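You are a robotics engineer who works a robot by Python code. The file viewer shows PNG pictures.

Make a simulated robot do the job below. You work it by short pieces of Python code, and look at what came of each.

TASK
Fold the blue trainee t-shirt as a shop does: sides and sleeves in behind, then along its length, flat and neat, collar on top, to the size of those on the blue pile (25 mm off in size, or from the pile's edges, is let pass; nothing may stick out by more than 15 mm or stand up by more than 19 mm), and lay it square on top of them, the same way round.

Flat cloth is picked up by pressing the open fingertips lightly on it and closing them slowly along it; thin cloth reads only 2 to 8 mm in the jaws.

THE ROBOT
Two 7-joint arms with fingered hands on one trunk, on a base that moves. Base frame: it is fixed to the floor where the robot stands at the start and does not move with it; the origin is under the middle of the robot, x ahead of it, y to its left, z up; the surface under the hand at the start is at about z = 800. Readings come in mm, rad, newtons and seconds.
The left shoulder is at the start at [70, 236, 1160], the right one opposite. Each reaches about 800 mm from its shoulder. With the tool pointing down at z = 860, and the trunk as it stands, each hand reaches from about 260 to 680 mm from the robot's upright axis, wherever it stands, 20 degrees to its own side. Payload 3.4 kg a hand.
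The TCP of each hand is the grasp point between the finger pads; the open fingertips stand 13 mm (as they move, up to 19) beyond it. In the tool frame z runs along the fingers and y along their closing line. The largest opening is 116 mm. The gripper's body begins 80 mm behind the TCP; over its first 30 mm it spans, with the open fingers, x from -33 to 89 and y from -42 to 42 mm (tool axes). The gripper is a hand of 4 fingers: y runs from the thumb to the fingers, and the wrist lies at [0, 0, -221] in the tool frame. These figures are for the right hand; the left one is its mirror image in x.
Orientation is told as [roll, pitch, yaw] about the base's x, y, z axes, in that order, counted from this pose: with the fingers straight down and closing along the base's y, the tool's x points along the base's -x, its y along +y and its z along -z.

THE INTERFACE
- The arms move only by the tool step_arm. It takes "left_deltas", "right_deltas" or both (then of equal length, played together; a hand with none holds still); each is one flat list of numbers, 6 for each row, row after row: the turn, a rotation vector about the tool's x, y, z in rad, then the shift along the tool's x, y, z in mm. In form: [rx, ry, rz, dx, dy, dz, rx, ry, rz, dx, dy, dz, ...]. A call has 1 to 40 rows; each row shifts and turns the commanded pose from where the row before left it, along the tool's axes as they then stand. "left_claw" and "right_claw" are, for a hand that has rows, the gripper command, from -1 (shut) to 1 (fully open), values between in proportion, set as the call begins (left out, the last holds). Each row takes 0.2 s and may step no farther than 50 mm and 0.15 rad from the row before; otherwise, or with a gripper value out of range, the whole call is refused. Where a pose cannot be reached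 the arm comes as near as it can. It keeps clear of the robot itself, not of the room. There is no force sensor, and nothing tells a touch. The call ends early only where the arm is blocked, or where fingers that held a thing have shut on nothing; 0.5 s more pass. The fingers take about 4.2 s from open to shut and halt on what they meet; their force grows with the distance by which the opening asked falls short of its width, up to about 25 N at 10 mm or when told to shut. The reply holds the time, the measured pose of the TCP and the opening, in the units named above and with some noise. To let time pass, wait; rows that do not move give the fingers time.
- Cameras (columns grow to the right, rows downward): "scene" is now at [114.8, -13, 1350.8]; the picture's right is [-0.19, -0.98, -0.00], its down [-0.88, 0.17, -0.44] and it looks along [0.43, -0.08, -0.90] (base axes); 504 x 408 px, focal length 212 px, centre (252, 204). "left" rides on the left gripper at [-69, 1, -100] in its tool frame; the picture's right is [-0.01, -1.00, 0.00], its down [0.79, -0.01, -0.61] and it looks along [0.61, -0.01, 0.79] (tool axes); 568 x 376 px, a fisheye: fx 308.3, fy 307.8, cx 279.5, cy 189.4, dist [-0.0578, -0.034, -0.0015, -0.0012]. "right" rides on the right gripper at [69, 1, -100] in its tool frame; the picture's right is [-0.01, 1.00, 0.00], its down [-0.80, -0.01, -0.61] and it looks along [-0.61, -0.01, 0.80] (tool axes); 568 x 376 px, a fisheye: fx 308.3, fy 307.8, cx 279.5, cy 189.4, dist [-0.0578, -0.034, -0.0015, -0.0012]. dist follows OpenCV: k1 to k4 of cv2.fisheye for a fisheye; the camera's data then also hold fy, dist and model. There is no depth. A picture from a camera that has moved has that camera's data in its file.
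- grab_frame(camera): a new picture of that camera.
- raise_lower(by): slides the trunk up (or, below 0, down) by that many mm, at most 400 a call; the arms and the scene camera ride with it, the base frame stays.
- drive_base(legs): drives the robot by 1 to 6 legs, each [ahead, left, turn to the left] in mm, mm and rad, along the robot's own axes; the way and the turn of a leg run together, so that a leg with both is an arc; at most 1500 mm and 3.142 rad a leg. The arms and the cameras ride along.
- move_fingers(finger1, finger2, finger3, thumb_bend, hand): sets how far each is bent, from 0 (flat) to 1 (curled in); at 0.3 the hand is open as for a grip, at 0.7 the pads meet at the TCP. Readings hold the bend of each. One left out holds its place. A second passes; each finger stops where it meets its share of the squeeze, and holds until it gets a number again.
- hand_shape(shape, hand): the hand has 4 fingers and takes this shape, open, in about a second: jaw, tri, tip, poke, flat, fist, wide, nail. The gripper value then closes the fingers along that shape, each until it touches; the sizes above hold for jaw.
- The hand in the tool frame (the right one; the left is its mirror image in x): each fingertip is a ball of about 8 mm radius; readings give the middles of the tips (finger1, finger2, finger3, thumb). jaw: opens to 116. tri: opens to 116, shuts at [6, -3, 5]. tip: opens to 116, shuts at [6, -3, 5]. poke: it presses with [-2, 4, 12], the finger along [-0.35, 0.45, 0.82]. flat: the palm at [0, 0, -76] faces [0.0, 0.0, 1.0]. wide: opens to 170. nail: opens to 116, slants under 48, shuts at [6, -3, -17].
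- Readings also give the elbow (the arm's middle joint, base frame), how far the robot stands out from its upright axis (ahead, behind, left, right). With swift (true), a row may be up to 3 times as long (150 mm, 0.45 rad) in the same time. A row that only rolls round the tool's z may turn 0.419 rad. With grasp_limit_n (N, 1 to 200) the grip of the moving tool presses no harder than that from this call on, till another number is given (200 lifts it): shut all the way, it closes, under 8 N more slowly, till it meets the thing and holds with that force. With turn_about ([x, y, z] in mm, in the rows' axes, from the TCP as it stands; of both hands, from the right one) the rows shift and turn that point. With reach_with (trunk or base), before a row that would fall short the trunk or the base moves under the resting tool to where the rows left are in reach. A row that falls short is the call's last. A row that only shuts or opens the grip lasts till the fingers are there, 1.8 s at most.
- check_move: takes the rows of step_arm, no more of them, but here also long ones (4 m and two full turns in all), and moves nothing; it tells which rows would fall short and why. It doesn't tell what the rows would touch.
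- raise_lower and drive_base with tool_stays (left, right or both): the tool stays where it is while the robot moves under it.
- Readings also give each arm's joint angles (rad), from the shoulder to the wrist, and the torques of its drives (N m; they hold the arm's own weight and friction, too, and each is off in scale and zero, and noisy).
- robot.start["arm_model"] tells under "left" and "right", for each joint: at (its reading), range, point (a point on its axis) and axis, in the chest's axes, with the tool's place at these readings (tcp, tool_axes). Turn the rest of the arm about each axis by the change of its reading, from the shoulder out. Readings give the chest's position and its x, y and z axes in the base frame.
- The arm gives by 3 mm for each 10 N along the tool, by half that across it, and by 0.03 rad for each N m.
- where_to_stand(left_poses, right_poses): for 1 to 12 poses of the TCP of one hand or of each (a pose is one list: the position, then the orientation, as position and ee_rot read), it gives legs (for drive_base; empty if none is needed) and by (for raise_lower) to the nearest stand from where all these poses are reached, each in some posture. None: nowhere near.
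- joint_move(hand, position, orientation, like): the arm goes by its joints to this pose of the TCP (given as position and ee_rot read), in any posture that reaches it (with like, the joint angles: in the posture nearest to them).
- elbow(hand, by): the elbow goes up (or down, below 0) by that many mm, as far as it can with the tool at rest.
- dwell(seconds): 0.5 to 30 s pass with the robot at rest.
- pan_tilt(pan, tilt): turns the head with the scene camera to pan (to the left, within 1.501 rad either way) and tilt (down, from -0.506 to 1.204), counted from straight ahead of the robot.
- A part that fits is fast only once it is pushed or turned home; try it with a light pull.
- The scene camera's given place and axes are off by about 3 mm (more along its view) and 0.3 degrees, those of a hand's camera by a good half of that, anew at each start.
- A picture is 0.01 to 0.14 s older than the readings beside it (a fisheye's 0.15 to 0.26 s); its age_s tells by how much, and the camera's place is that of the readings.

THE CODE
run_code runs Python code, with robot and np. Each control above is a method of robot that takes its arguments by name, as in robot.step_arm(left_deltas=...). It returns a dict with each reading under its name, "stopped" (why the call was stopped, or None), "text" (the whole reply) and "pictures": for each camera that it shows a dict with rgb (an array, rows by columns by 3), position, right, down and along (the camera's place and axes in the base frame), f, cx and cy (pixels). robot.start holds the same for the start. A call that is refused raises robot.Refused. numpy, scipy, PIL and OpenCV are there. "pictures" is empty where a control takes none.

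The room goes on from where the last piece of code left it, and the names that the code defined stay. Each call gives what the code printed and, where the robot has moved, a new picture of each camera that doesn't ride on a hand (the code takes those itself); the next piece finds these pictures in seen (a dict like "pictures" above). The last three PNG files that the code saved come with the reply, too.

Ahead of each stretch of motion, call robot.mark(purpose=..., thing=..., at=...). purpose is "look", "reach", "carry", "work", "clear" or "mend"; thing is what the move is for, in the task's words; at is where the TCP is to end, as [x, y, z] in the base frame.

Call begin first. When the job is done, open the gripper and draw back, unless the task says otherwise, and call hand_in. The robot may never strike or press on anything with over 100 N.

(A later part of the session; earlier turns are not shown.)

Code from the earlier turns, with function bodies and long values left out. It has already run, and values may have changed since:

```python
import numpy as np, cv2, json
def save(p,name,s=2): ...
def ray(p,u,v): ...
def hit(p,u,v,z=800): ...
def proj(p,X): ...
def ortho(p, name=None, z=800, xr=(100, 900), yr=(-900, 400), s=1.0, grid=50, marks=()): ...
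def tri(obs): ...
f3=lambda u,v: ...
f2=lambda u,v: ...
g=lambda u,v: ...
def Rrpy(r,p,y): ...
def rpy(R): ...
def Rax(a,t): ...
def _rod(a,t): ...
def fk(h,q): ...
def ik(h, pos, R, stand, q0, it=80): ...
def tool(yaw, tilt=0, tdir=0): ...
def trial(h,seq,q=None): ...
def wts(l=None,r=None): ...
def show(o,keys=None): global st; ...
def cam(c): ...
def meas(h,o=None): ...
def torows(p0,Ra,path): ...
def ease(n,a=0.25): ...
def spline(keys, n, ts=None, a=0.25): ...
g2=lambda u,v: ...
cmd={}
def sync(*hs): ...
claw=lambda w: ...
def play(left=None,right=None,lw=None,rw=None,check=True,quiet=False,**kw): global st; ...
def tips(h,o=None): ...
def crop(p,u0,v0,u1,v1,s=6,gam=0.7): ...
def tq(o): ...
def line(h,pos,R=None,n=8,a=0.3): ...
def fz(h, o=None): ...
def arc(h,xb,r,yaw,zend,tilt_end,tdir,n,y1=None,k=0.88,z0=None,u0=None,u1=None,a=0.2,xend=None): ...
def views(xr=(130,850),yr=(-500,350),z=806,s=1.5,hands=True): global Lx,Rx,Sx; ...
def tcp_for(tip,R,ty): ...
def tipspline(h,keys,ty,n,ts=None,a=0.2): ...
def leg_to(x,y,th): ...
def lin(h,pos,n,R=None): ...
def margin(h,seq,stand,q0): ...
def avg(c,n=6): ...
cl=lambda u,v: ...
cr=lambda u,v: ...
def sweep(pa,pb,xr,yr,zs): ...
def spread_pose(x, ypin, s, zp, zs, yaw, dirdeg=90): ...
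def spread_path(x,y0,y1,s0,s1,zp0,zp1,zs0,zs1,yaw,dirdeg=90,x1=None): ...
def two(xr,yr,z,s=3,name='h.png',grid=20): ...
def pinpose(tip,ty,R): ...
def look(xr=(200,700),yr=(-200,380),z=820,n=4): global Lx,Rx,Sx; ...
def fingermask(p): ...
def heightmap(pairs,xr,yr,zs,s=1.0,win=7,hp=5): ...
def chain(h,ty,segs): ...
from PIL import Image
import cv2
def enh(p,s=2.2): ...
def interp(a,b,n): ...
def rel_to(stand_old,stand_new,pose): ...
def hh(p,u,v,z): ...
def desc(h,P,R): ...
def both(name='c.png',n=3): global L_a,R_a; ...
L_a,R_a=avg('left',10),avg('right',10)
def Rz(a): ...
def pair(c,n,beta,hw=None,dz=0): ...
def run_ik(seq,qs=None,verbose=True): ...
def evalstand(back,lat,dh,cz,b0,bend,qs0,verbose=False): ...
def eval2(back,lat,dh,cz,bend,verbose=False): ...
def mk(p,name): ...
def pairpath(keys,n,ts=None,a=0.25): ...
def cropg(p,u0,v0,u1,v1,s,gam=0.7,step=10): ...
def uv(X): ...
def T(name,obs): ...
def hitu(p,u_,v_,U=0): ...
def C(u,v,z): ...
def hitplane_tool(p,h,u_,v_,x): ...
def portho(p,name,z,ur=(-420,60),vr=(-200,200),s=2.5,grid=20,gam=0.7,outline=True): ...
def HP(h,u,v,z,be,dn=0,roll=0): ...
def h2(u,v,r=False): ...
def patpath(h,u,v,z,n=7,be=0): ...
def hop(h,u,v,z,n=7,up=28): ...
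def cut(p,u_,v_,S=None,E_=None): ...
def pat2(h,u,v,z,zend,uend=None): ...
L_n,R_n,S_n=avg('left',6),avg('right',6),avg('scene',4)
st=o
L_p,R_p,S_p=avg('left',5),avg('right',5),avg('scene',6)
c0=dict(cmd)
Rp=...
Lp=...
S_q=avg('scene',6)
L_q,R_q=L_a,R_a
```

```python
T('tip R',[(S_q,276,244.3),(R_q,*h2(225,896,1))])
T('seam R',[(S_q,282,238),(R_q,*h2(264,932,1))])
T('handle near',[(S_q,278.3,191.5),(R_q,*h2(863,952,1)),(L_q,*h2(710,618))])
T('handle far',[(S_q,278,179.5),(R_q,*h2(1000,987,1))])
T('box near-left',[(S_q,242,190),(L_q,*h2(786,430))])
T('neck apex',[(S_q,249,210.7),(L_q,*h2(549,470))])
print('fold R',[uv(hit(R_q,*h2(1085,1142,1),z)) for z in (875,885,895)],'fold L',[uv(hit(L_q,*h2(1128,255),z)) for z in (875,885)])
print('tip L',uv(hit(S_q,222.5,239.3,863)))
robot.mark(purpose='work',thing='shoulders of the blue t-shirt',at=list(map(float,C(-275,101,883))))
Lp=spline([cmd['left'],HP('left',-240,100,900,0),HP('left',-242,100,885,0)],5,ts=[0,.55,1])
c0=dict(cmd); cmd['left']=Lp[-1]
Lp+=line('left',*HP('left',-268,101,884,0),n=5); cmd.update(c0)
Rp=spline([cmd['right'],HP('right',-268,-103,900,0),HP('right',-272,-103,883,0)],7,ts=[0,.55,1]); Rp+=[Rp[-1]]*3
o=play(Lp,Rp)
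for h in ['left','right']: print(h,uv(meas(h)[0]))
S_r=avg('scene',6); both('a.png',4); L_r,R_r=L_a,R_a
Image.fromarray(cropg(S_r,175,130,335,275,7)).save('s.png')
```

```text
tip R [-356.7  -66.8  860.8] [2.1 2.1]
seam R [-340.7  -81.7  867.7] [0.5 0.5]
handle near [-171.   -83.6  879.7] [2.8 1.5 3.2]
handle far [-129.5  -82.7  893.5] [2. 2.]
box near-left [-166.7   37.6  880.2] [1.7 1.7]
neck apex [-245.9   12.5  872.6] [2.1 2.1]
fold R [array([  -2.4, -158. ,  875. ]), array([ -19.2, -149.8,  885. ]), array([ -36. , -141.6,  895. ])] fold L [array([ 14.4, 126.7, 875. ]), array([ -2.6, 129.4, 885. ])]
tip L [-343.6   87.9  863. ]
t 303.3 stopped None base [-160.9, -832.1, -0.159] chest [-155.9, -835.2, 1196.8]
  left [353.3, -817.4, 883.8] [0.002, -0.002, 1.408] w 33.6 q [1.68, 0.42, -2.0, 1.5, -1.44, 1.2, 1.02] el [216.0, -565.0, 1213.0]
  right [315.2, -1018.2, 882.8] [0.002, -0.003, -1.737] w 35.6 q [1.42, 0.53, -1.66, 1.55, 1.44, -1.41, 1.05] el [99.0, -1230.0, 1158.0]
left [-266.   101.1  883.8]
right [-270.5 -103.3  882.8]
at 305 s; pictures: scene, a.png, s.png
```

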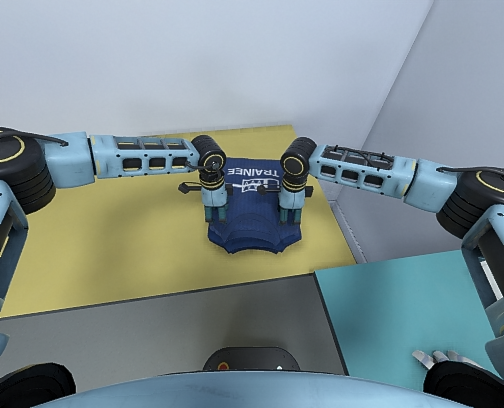

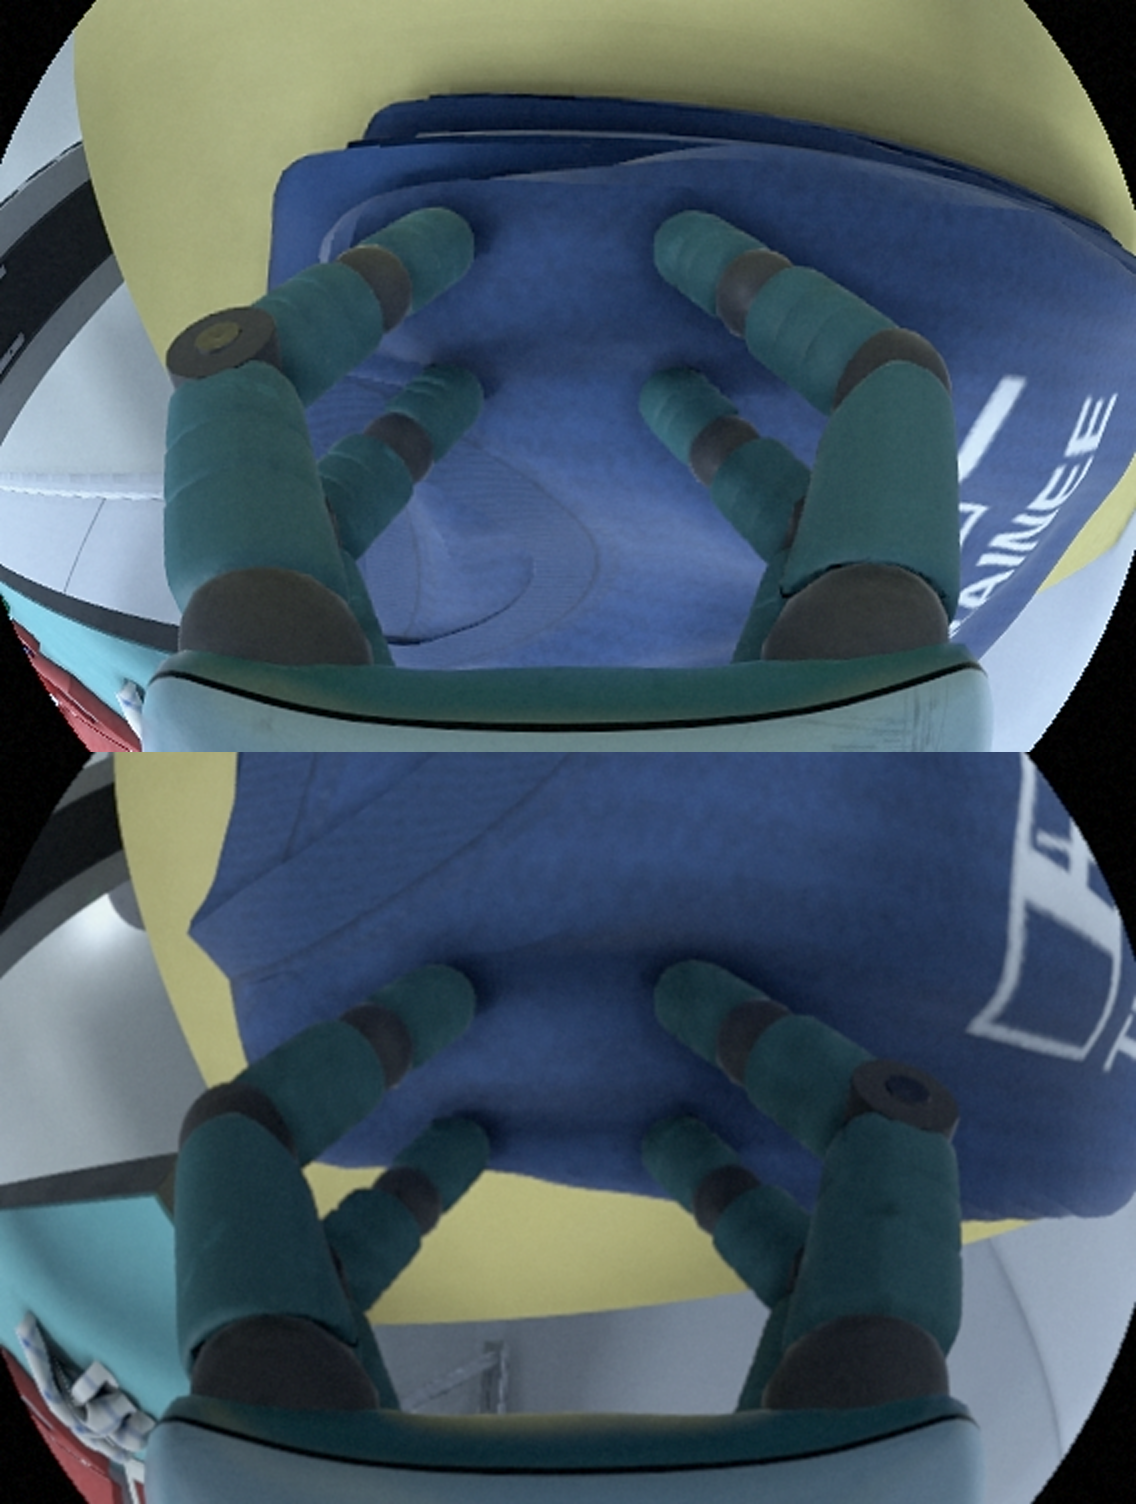

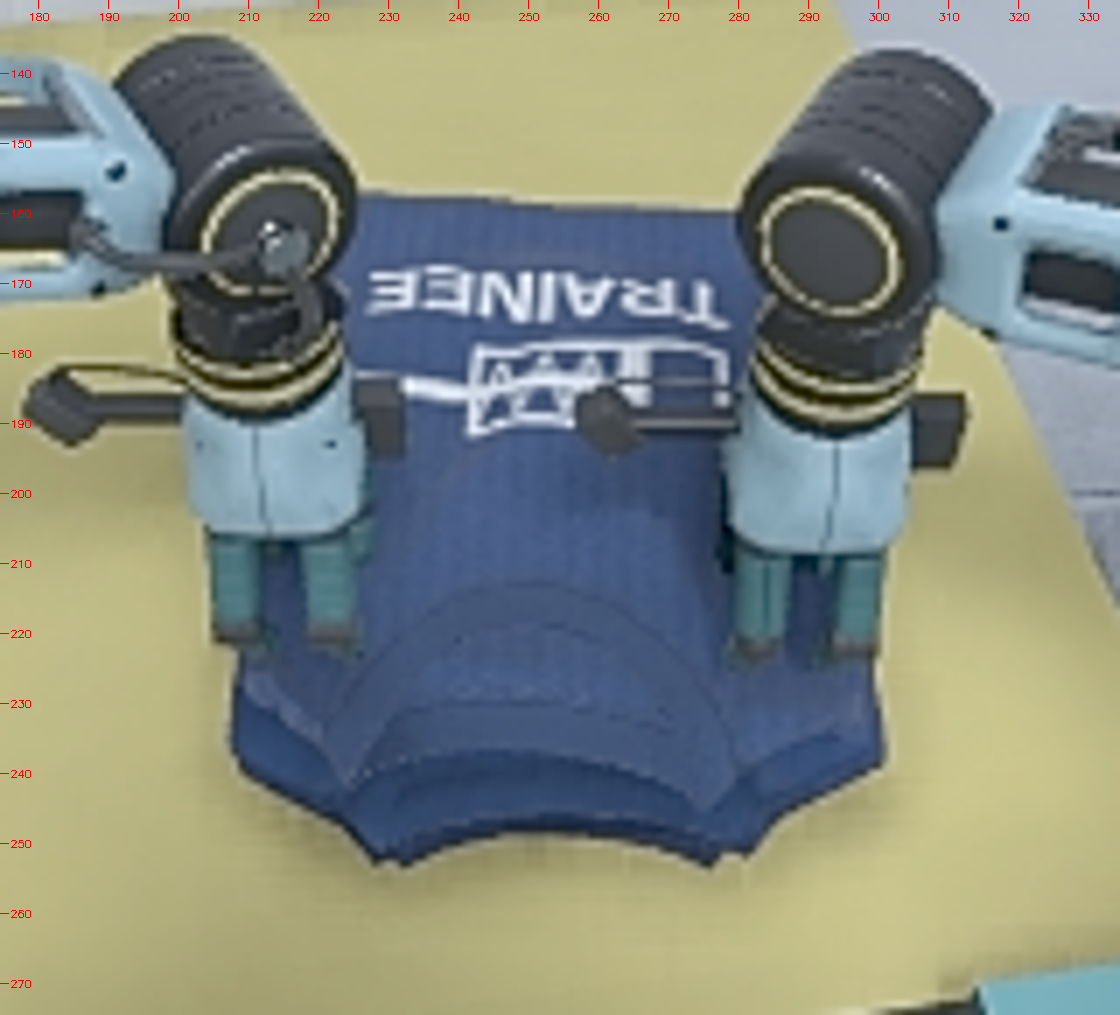

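```python
S=avg('scene',6)
portho(S,'o.png',880,outline=False)
both('c.png',4)
Image.fromarray(cv2.resize(S['rgb'],None,fx=2,fy=2,interpolation=cv2.INTER_CUBIC)).save('s.png')
for h in ('left','right'): print(h,uv(meas(h)[0]),[np.round(uv(t)) for t in tips(h)])
```

```text
left [-266.   101.1  883.8] [array([-292.,  121.,  878.]), array([-291.,   82.,  879.]), array([-241.,   82.,  880.]), array([-242.,  120.,  878.])]
right [-270.5 -103.3  882.8] [array([-245.,  -85.,  879.]), array([-246., -122.,  878.]), array([-296., -123.,  878.]), array([-295.,  -85.,  879.])]
at 305 s; pictures: o.png, c.png, s.png
```

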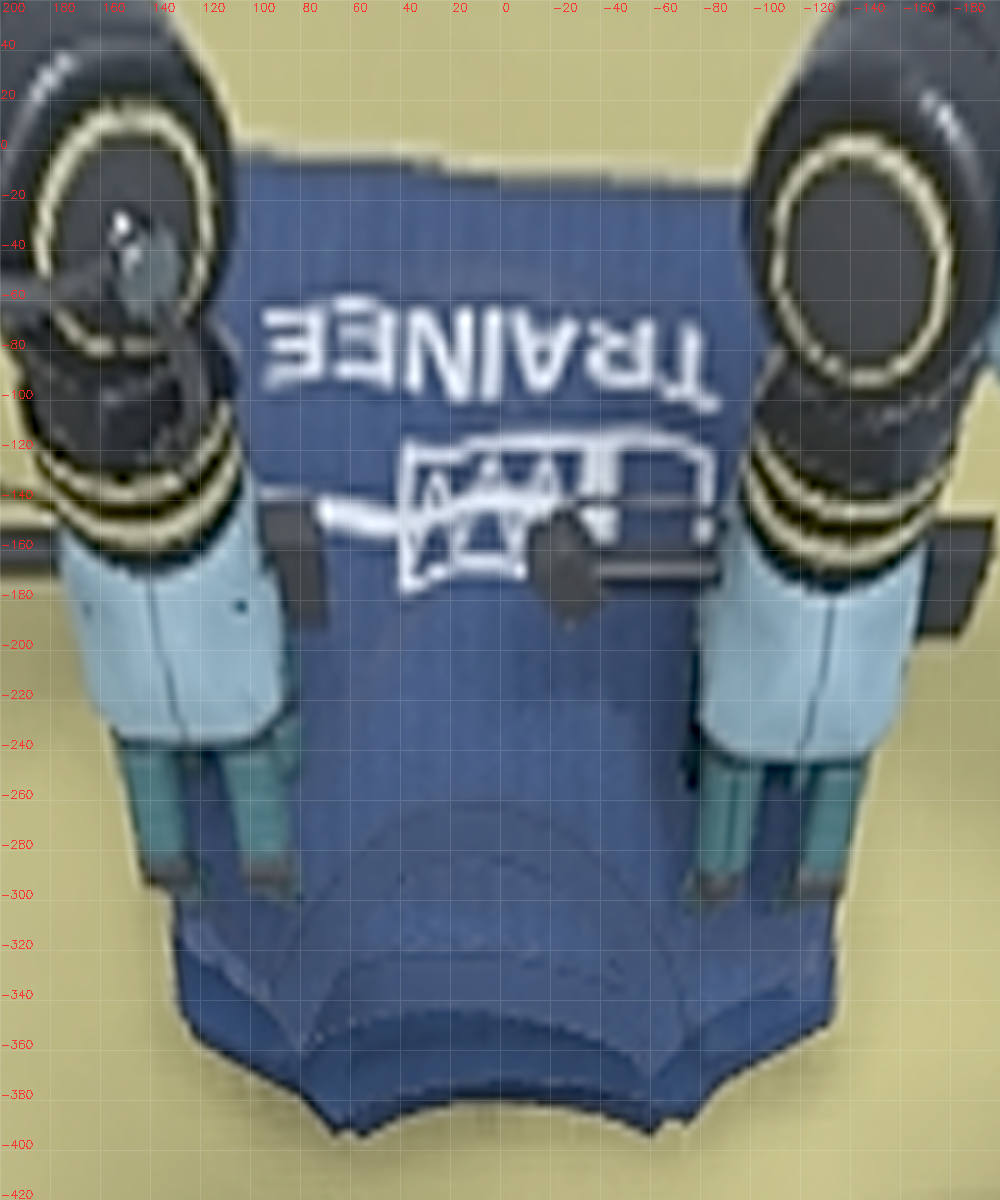

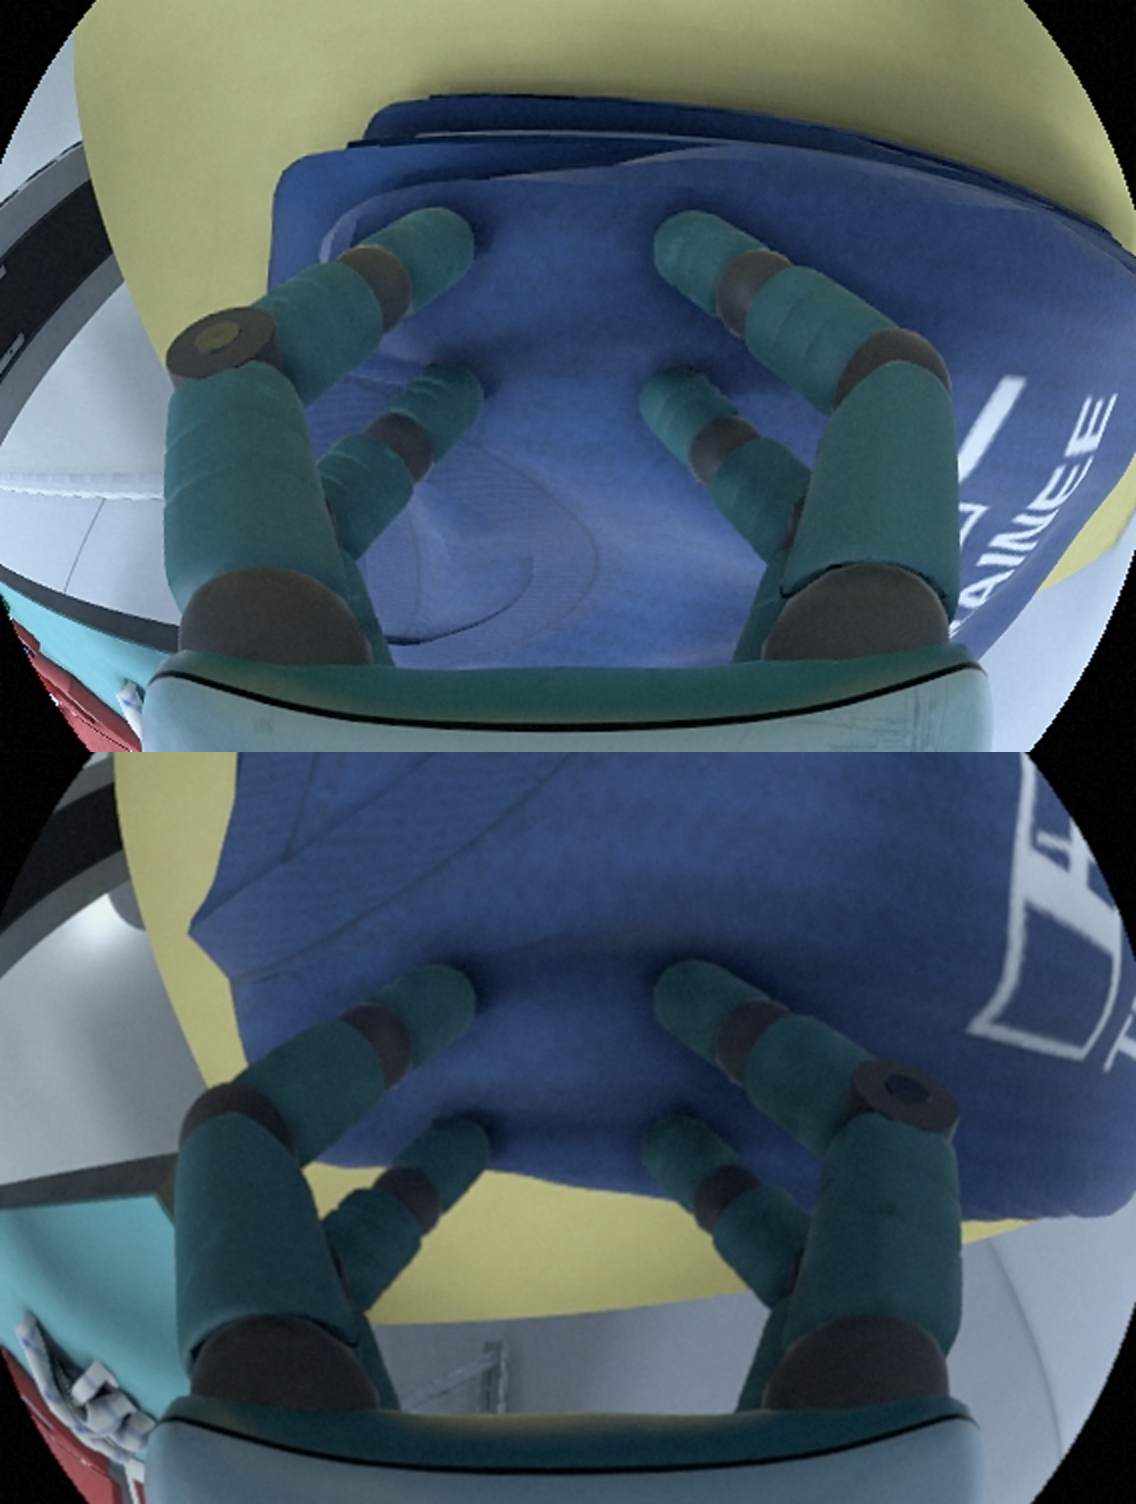

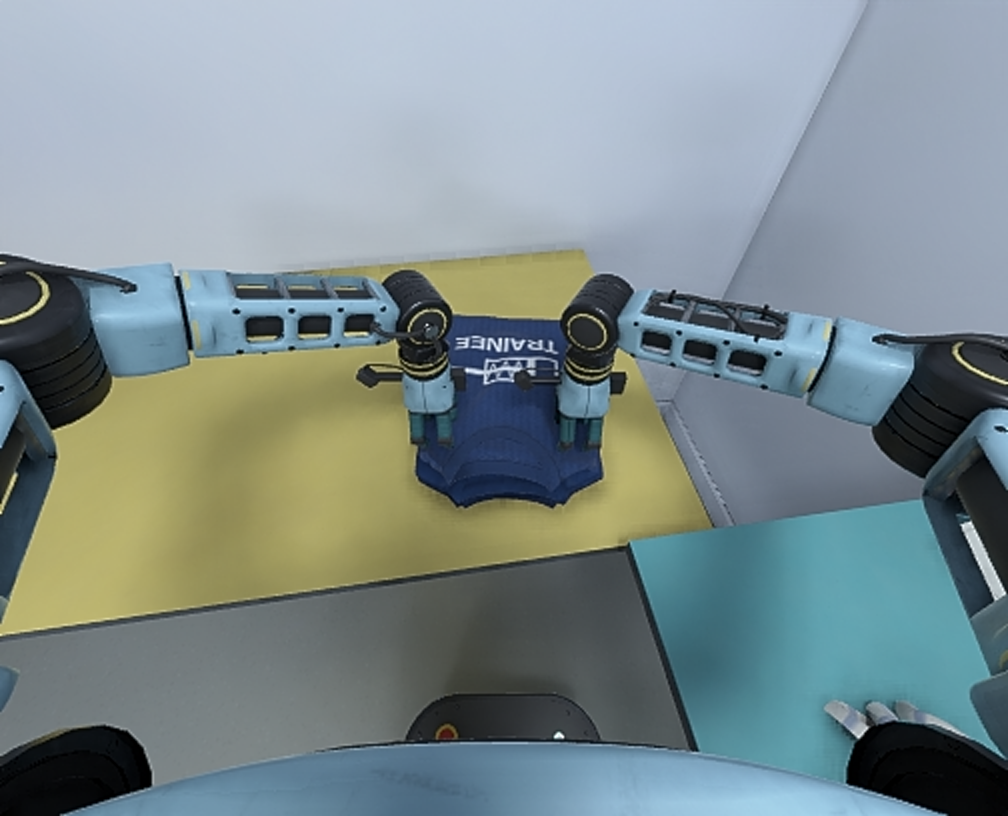

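```python
robot.mark(purpose='work',thing='blue trainee t-shirt',at=[float(x) for x in C(-284,101,883)])
Lp=line('left',*HP('left',-284,101,882.5,0),n=5)
play(Lp,None,quiet=True)
both('c0.png',3)
robot.mark(purpose='clear',thing='blue trainee t-shirt',at=[float(x) for x in C(-284,115,965)])
Lp=spline([cmd['left'],HP('left',-284,101,905,0),HP('left',-280,115,965,0)],6,ts=[0,.35,1])
Rp=spline([cmd['right'],HP('right',-270,-103,905,0),HP('right',-270,-112,965,0)],6,ts=[0,.35,1])
play(Lp,Rp,quiet=True)
S=avg('scene',6)
portho(S,'o.png',880,outline=False)
both('c.png',4)
```

```text
at 310 s; pictures: scene, c0.png, o.png, c.png
```

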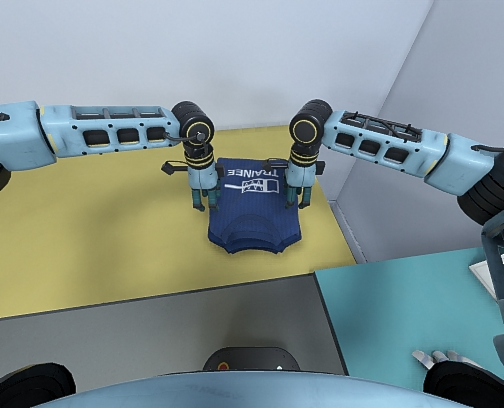

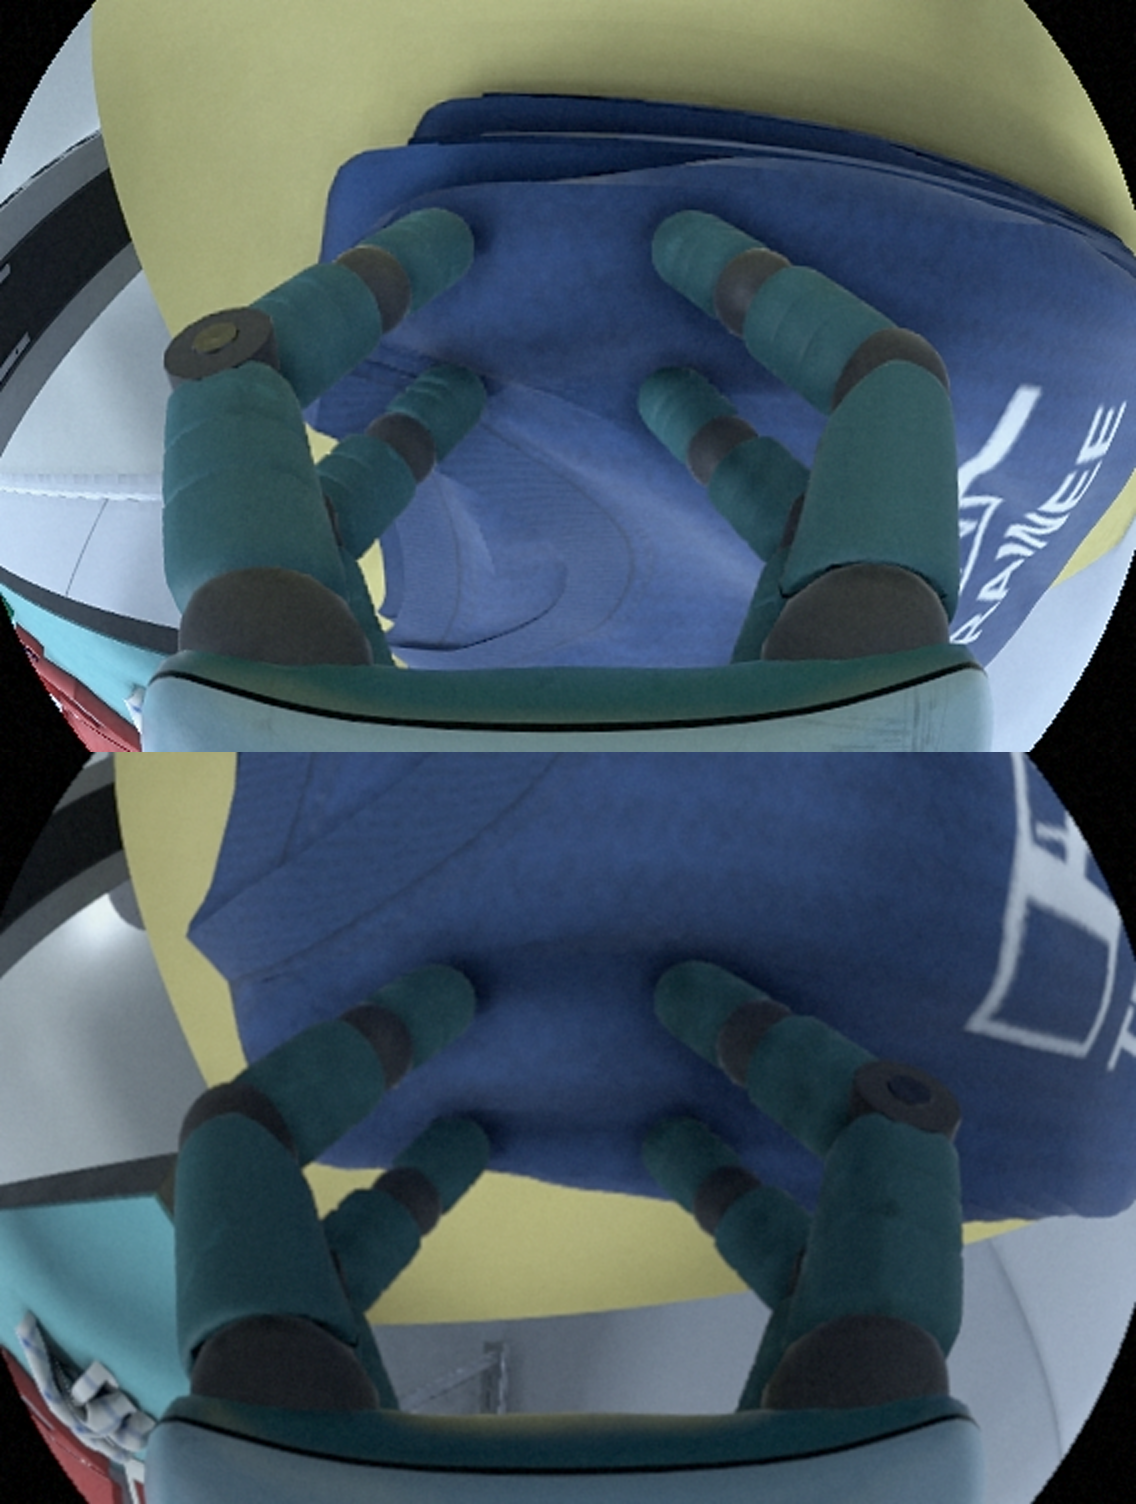

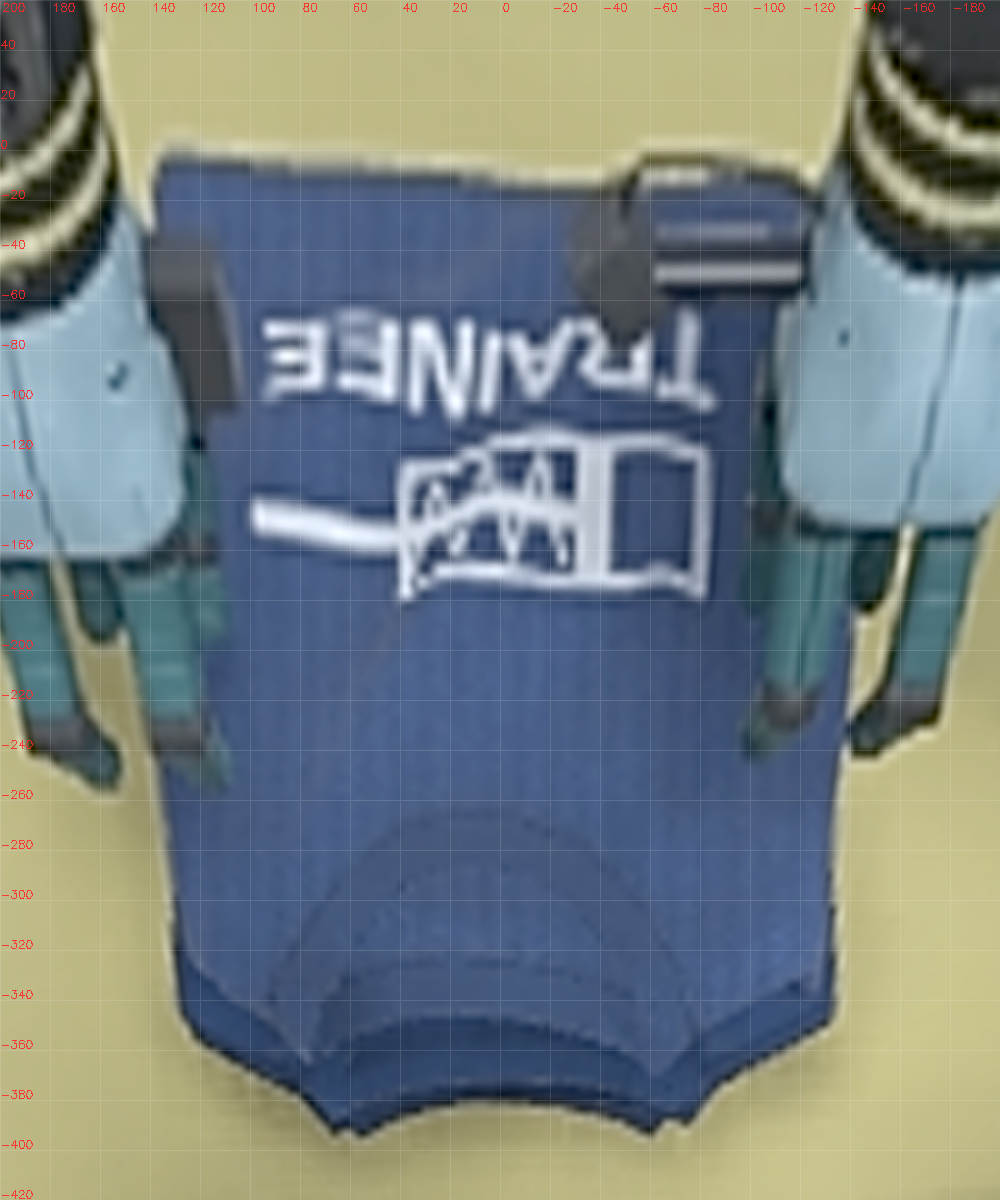

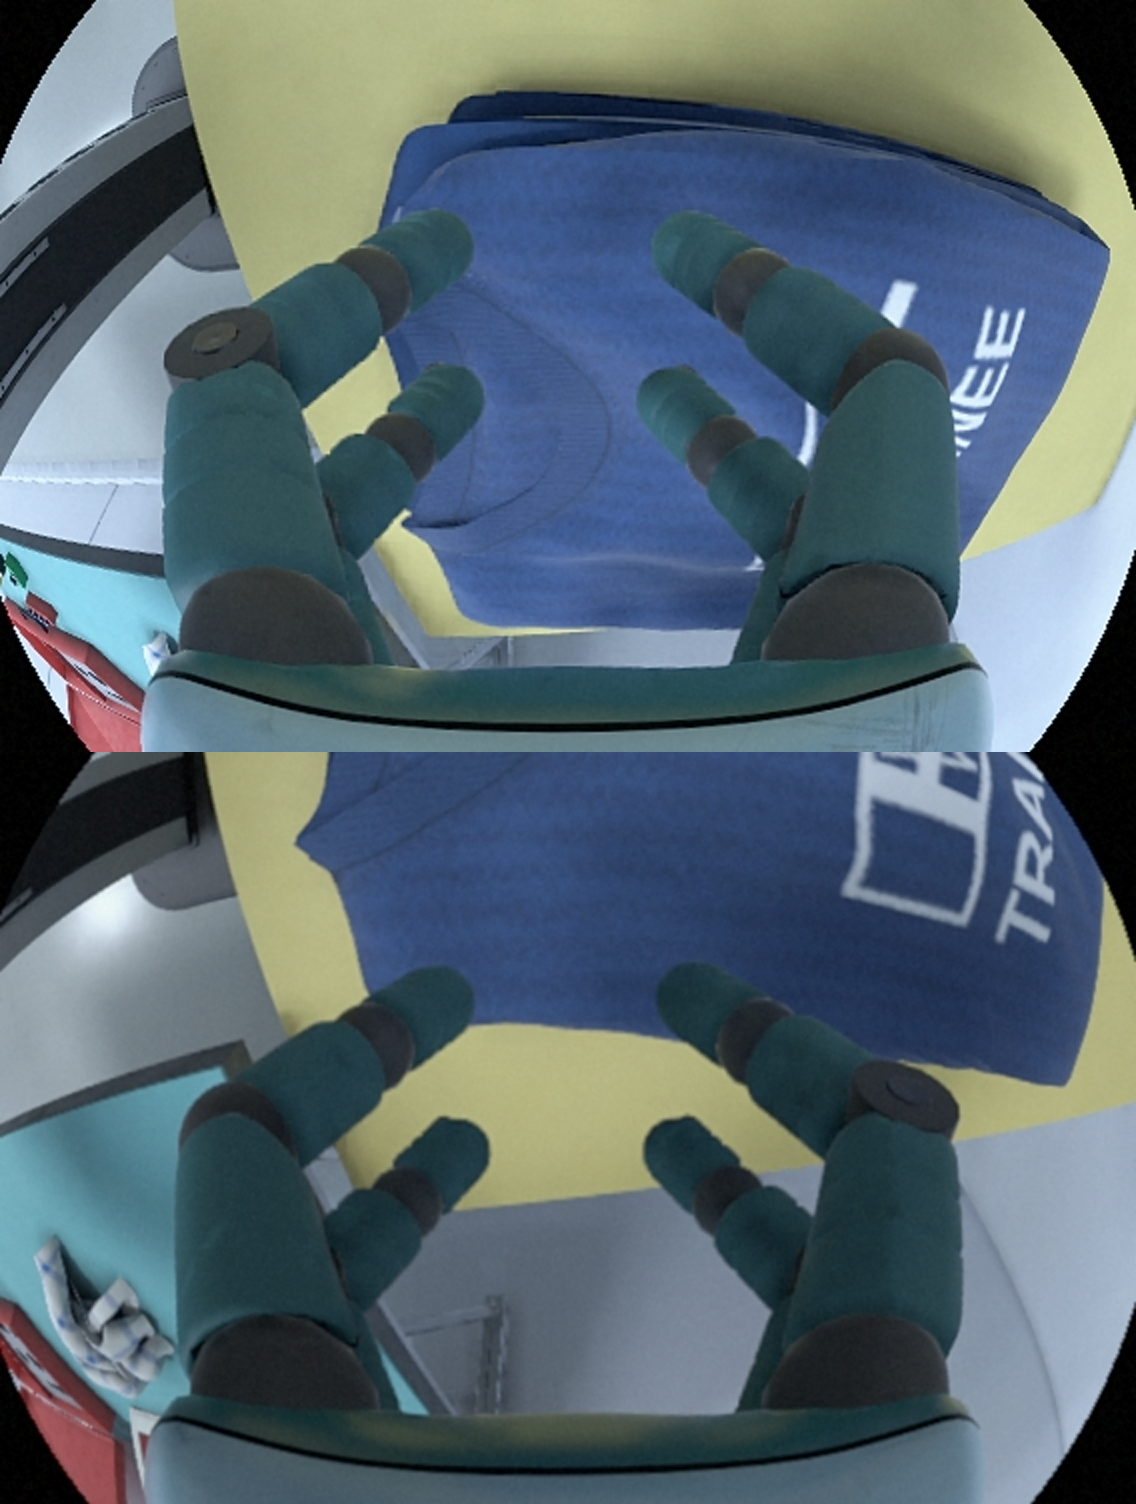

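```python
S=avg('scene',10); L_a=avg('left',8); R_a=avg('right',8)
Image.fromarray(cropg(S,195,145,315,265,9,0.7,10)).save('s.png')
Image.fromarray(cropg(L_a,180,30,568,330,3,0.7,20)).save('l.png')
Image.fromarray(cropg(R_a,380,0,568,190,5,0.7,10)).save('r.png')
print(uv(S['position']),uv(L_a['position']),uv(R_a['position']))
```

```text
[-639.1    0.8 1402.6] [-278.1  182.9 1065.2] [-268.   -42.4 1064.7]
at 310 s; pictures: s.png, l.png, r.png
```

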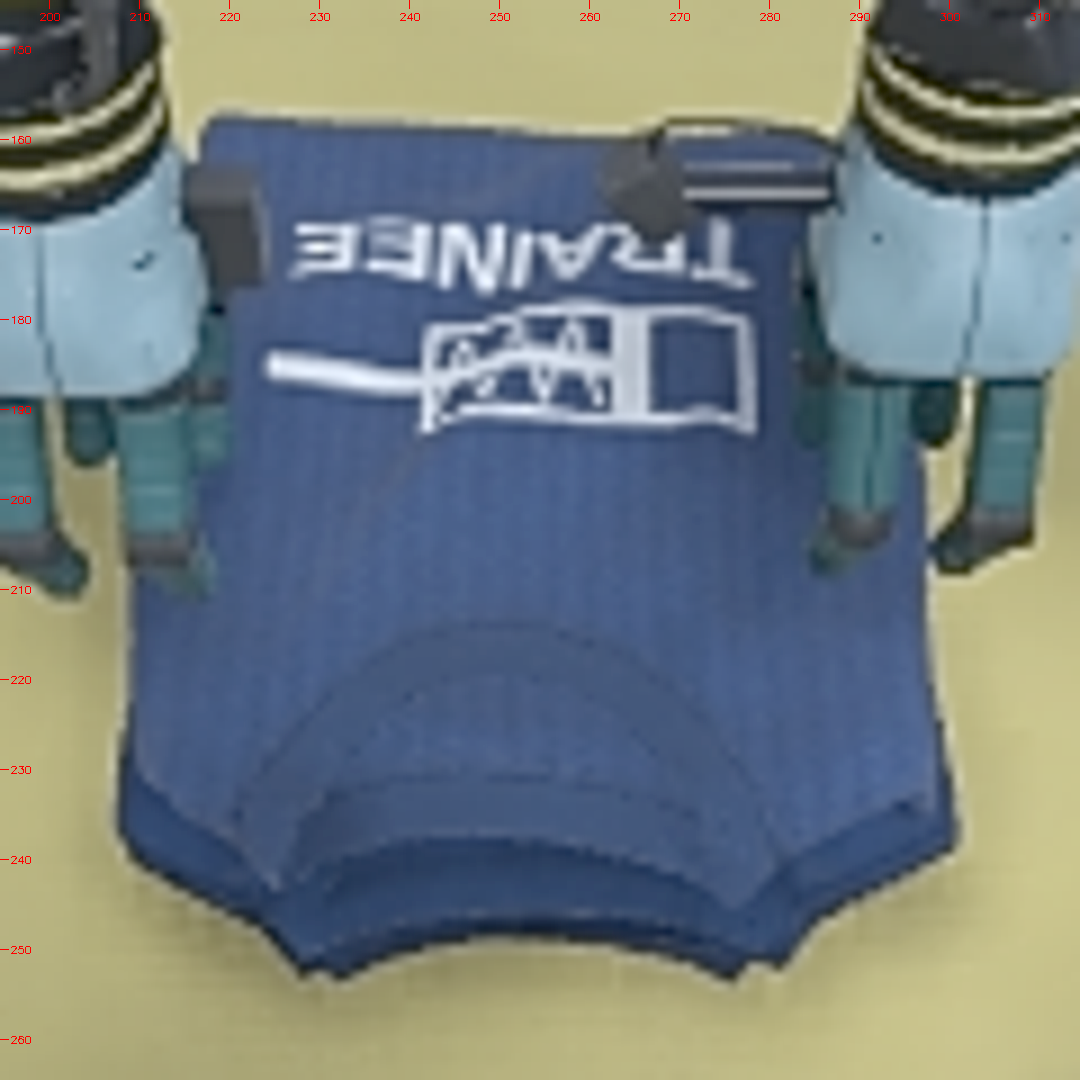

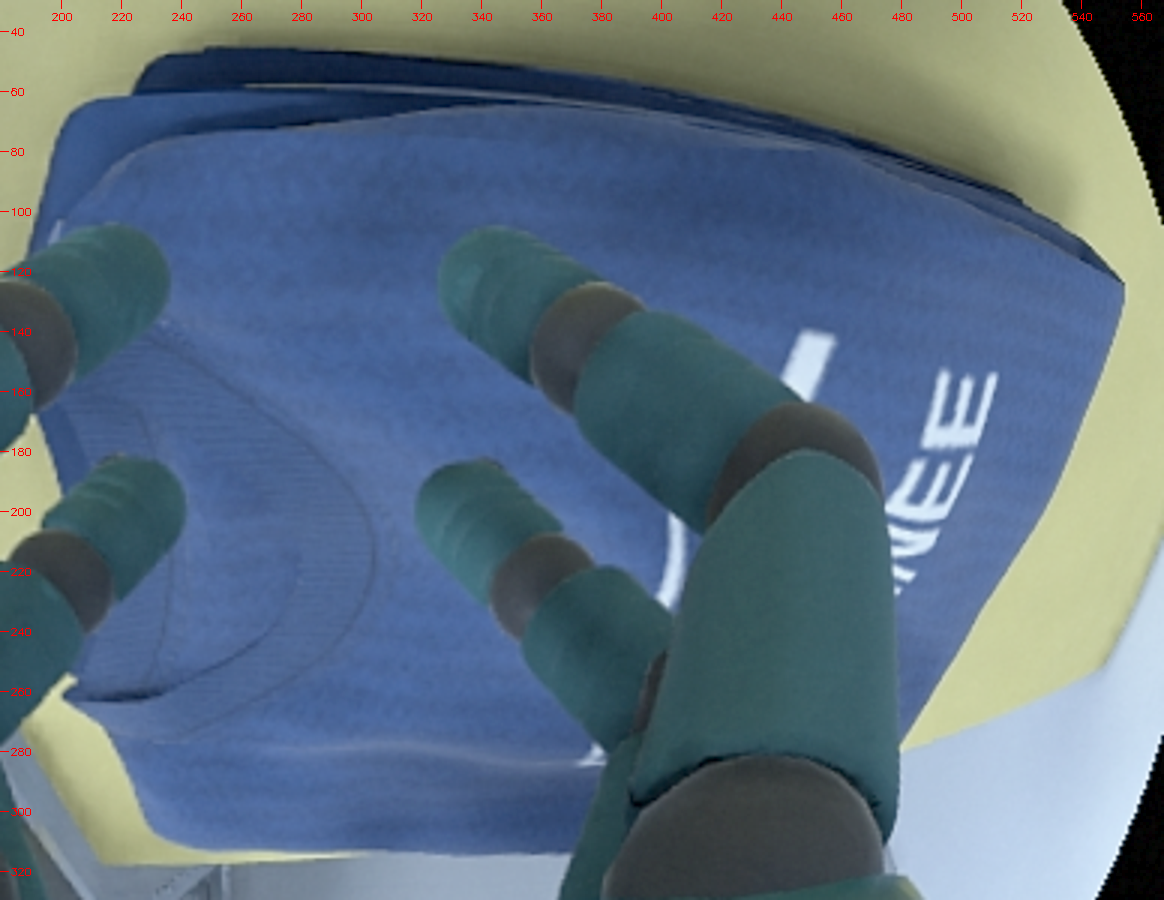

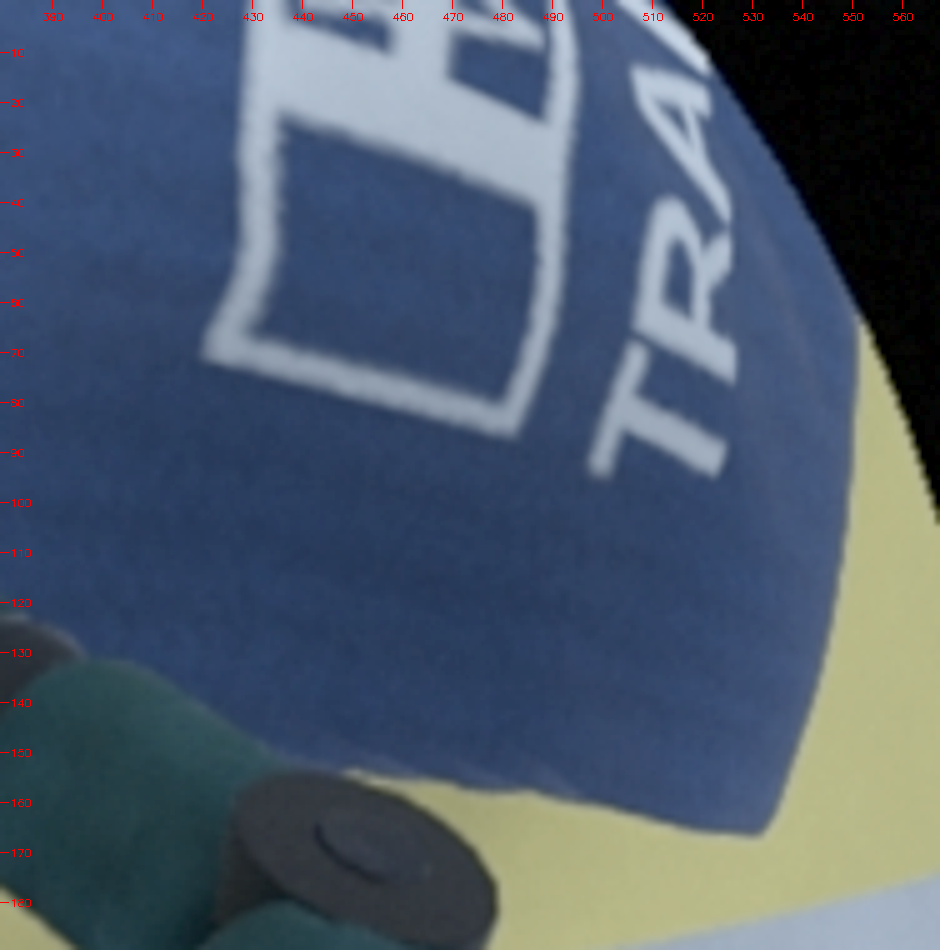

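```python
s=lambda x,y:(S,195+x/9-.5,145+y/9-.5)
l=lambda x,y:(L_a,180+x/3-.5,30+y/3-.5)
r=lambda x,y:(R_a,380+x/5-.5,y/5-.5)
T('near right',[s(755,434),r(203,360)])
T('far right',[s(752,312),r(518,438)])
T('T end',[s(752,285),r(600,478)])
T('T foot',[s(722,222),r(722,458)])
T('band near',[s(650,408),r(283,128)])
T('band far',[s(648,318),r(533,207)])
T('band far L',[s(612,318),r(537,122)])
T('A top',[s(570,275),r(637,85)])
T('handle',[s(266,365),l(820,333)])
T('E',[s(296,250),l(968,373)])
T('collar',[s(505,620),l(375,540)])
T('near right L',[s(755,434),l(580,765)])
T('near right LR',[r(203,360),l(580,765)])
# near edge of print seen by L: sweep z and find where it lands in S
for (x,y) in [(677,520),(676,560),(667,595)]:
    for z in (875,885,895,905):
        X=hit(L_a,*l(x,y)[1:],z); q=np.array(proj(S,np.array(X))).ravel(); print((x,y),z,np.round(uv(X)),np.round((q-[195,145]+.5)*9))
```

```text
near right [-174.4  -84.7  876.1] [2.6 2.6]
far right [-126.4  -84.3  891.3] [1.6 1.6]
T end [-112.2  -85.5  894.2] [3.5 3.5]
T foot [-153.7  -63.9  961.4] [1.1 1.1]
band near [-164.3  -47.3  876.8] [3.2 3.2]
band far [-103.3  -48.4  862. ] [2.4 2.4]
band far L [-100.4  -33.   858.8] [1.3 1.3]
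A top [-73.6 -15.2 858.8] [1. 1.]
handle [-153.7   97.6  890.6] [1.9 1.9]
E [-95.   91.6 892.4] [1.4 1.4]
collar [-254.5    9.1  866.2] [1. 1.]
near right L [-177.3  -82.1  881.8] [2.6 2.6]
near right LR [-174.7  -86.3  880.6] [0.9 0.9]
(677, 520) 875 [-169.   25.  875.] [464. 420.]
(677, 520) 885 [-174.   33.  885.] [440. 413.]
(677, 520) 895 [-180.   42.  895.] [415. 406.]
(677, 520) 905 [-186.   50.  905.] [390. 399.]
(676, 560) 875 [-164.   10.  875.] [506. 411.]
(676, 560) 885 [-170.   19.  885.] [480. 405.]
(676, 560) 895 [-176.   28.  895.] [454. 398.]
(676, 560) 905 [-182.   37.  905.] [427. 392.]
(667, 595) 875 [-163.   -5.  875.] [545. 409.]
(667, 595) 885 [-169.    5.  885.] [518. 403.]
(667, 595) 895 [-175.   15.  895.] [491. 396.]
(667, 595) 905 [-181.   24.  905.] [462. 390.]
at 310 s; pictures: none, as the robot has not moved
```

```python
L0,R0_=L_a,R_a
robot.mark(purpose='reach',thing='blue trainee t-shirt',at=[float(x) for x in C(-200,100,965)])
Lp=line('left',*HP('left',-205,100,965,0),n=10)
Rp=line('right',*HP('right',-195,-80,965,0),n=10)
play(Lp,Rp,lw=96,rw=96,quiet=True)
both('c.png',8)
L1,R1=L_a,R_a
S1=avg('scene',8)
print(st['left_opening'] if 'left_opening' in st else [k for k in st])
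```

```text
['stopped', 'text', 'time_s', 'left_position', 'left_ee_rot', 'left_grip_width', 'left_shape', 'left_bend', 'left_fingertips', 'left_joint angles', 'left_joint torques', 'left_elbow', 'right_position', 'right_ee_rot', 'right_grip_width', 'right_shape', 'right_bend', 'right_fingertips', 'right_joint angles', 'right_joint torques', 'right_elbow', "left joints allow a turn about the tool's z of", "right joints allow a turn about the tool's z of", 'trunk travel left (down, up)', 'robot x, y, heading', 'stands out', 'chest position', 'chest axes', 'head pan, tilt', 'pictures']
at 312 s; pictures: scene, c.png
```

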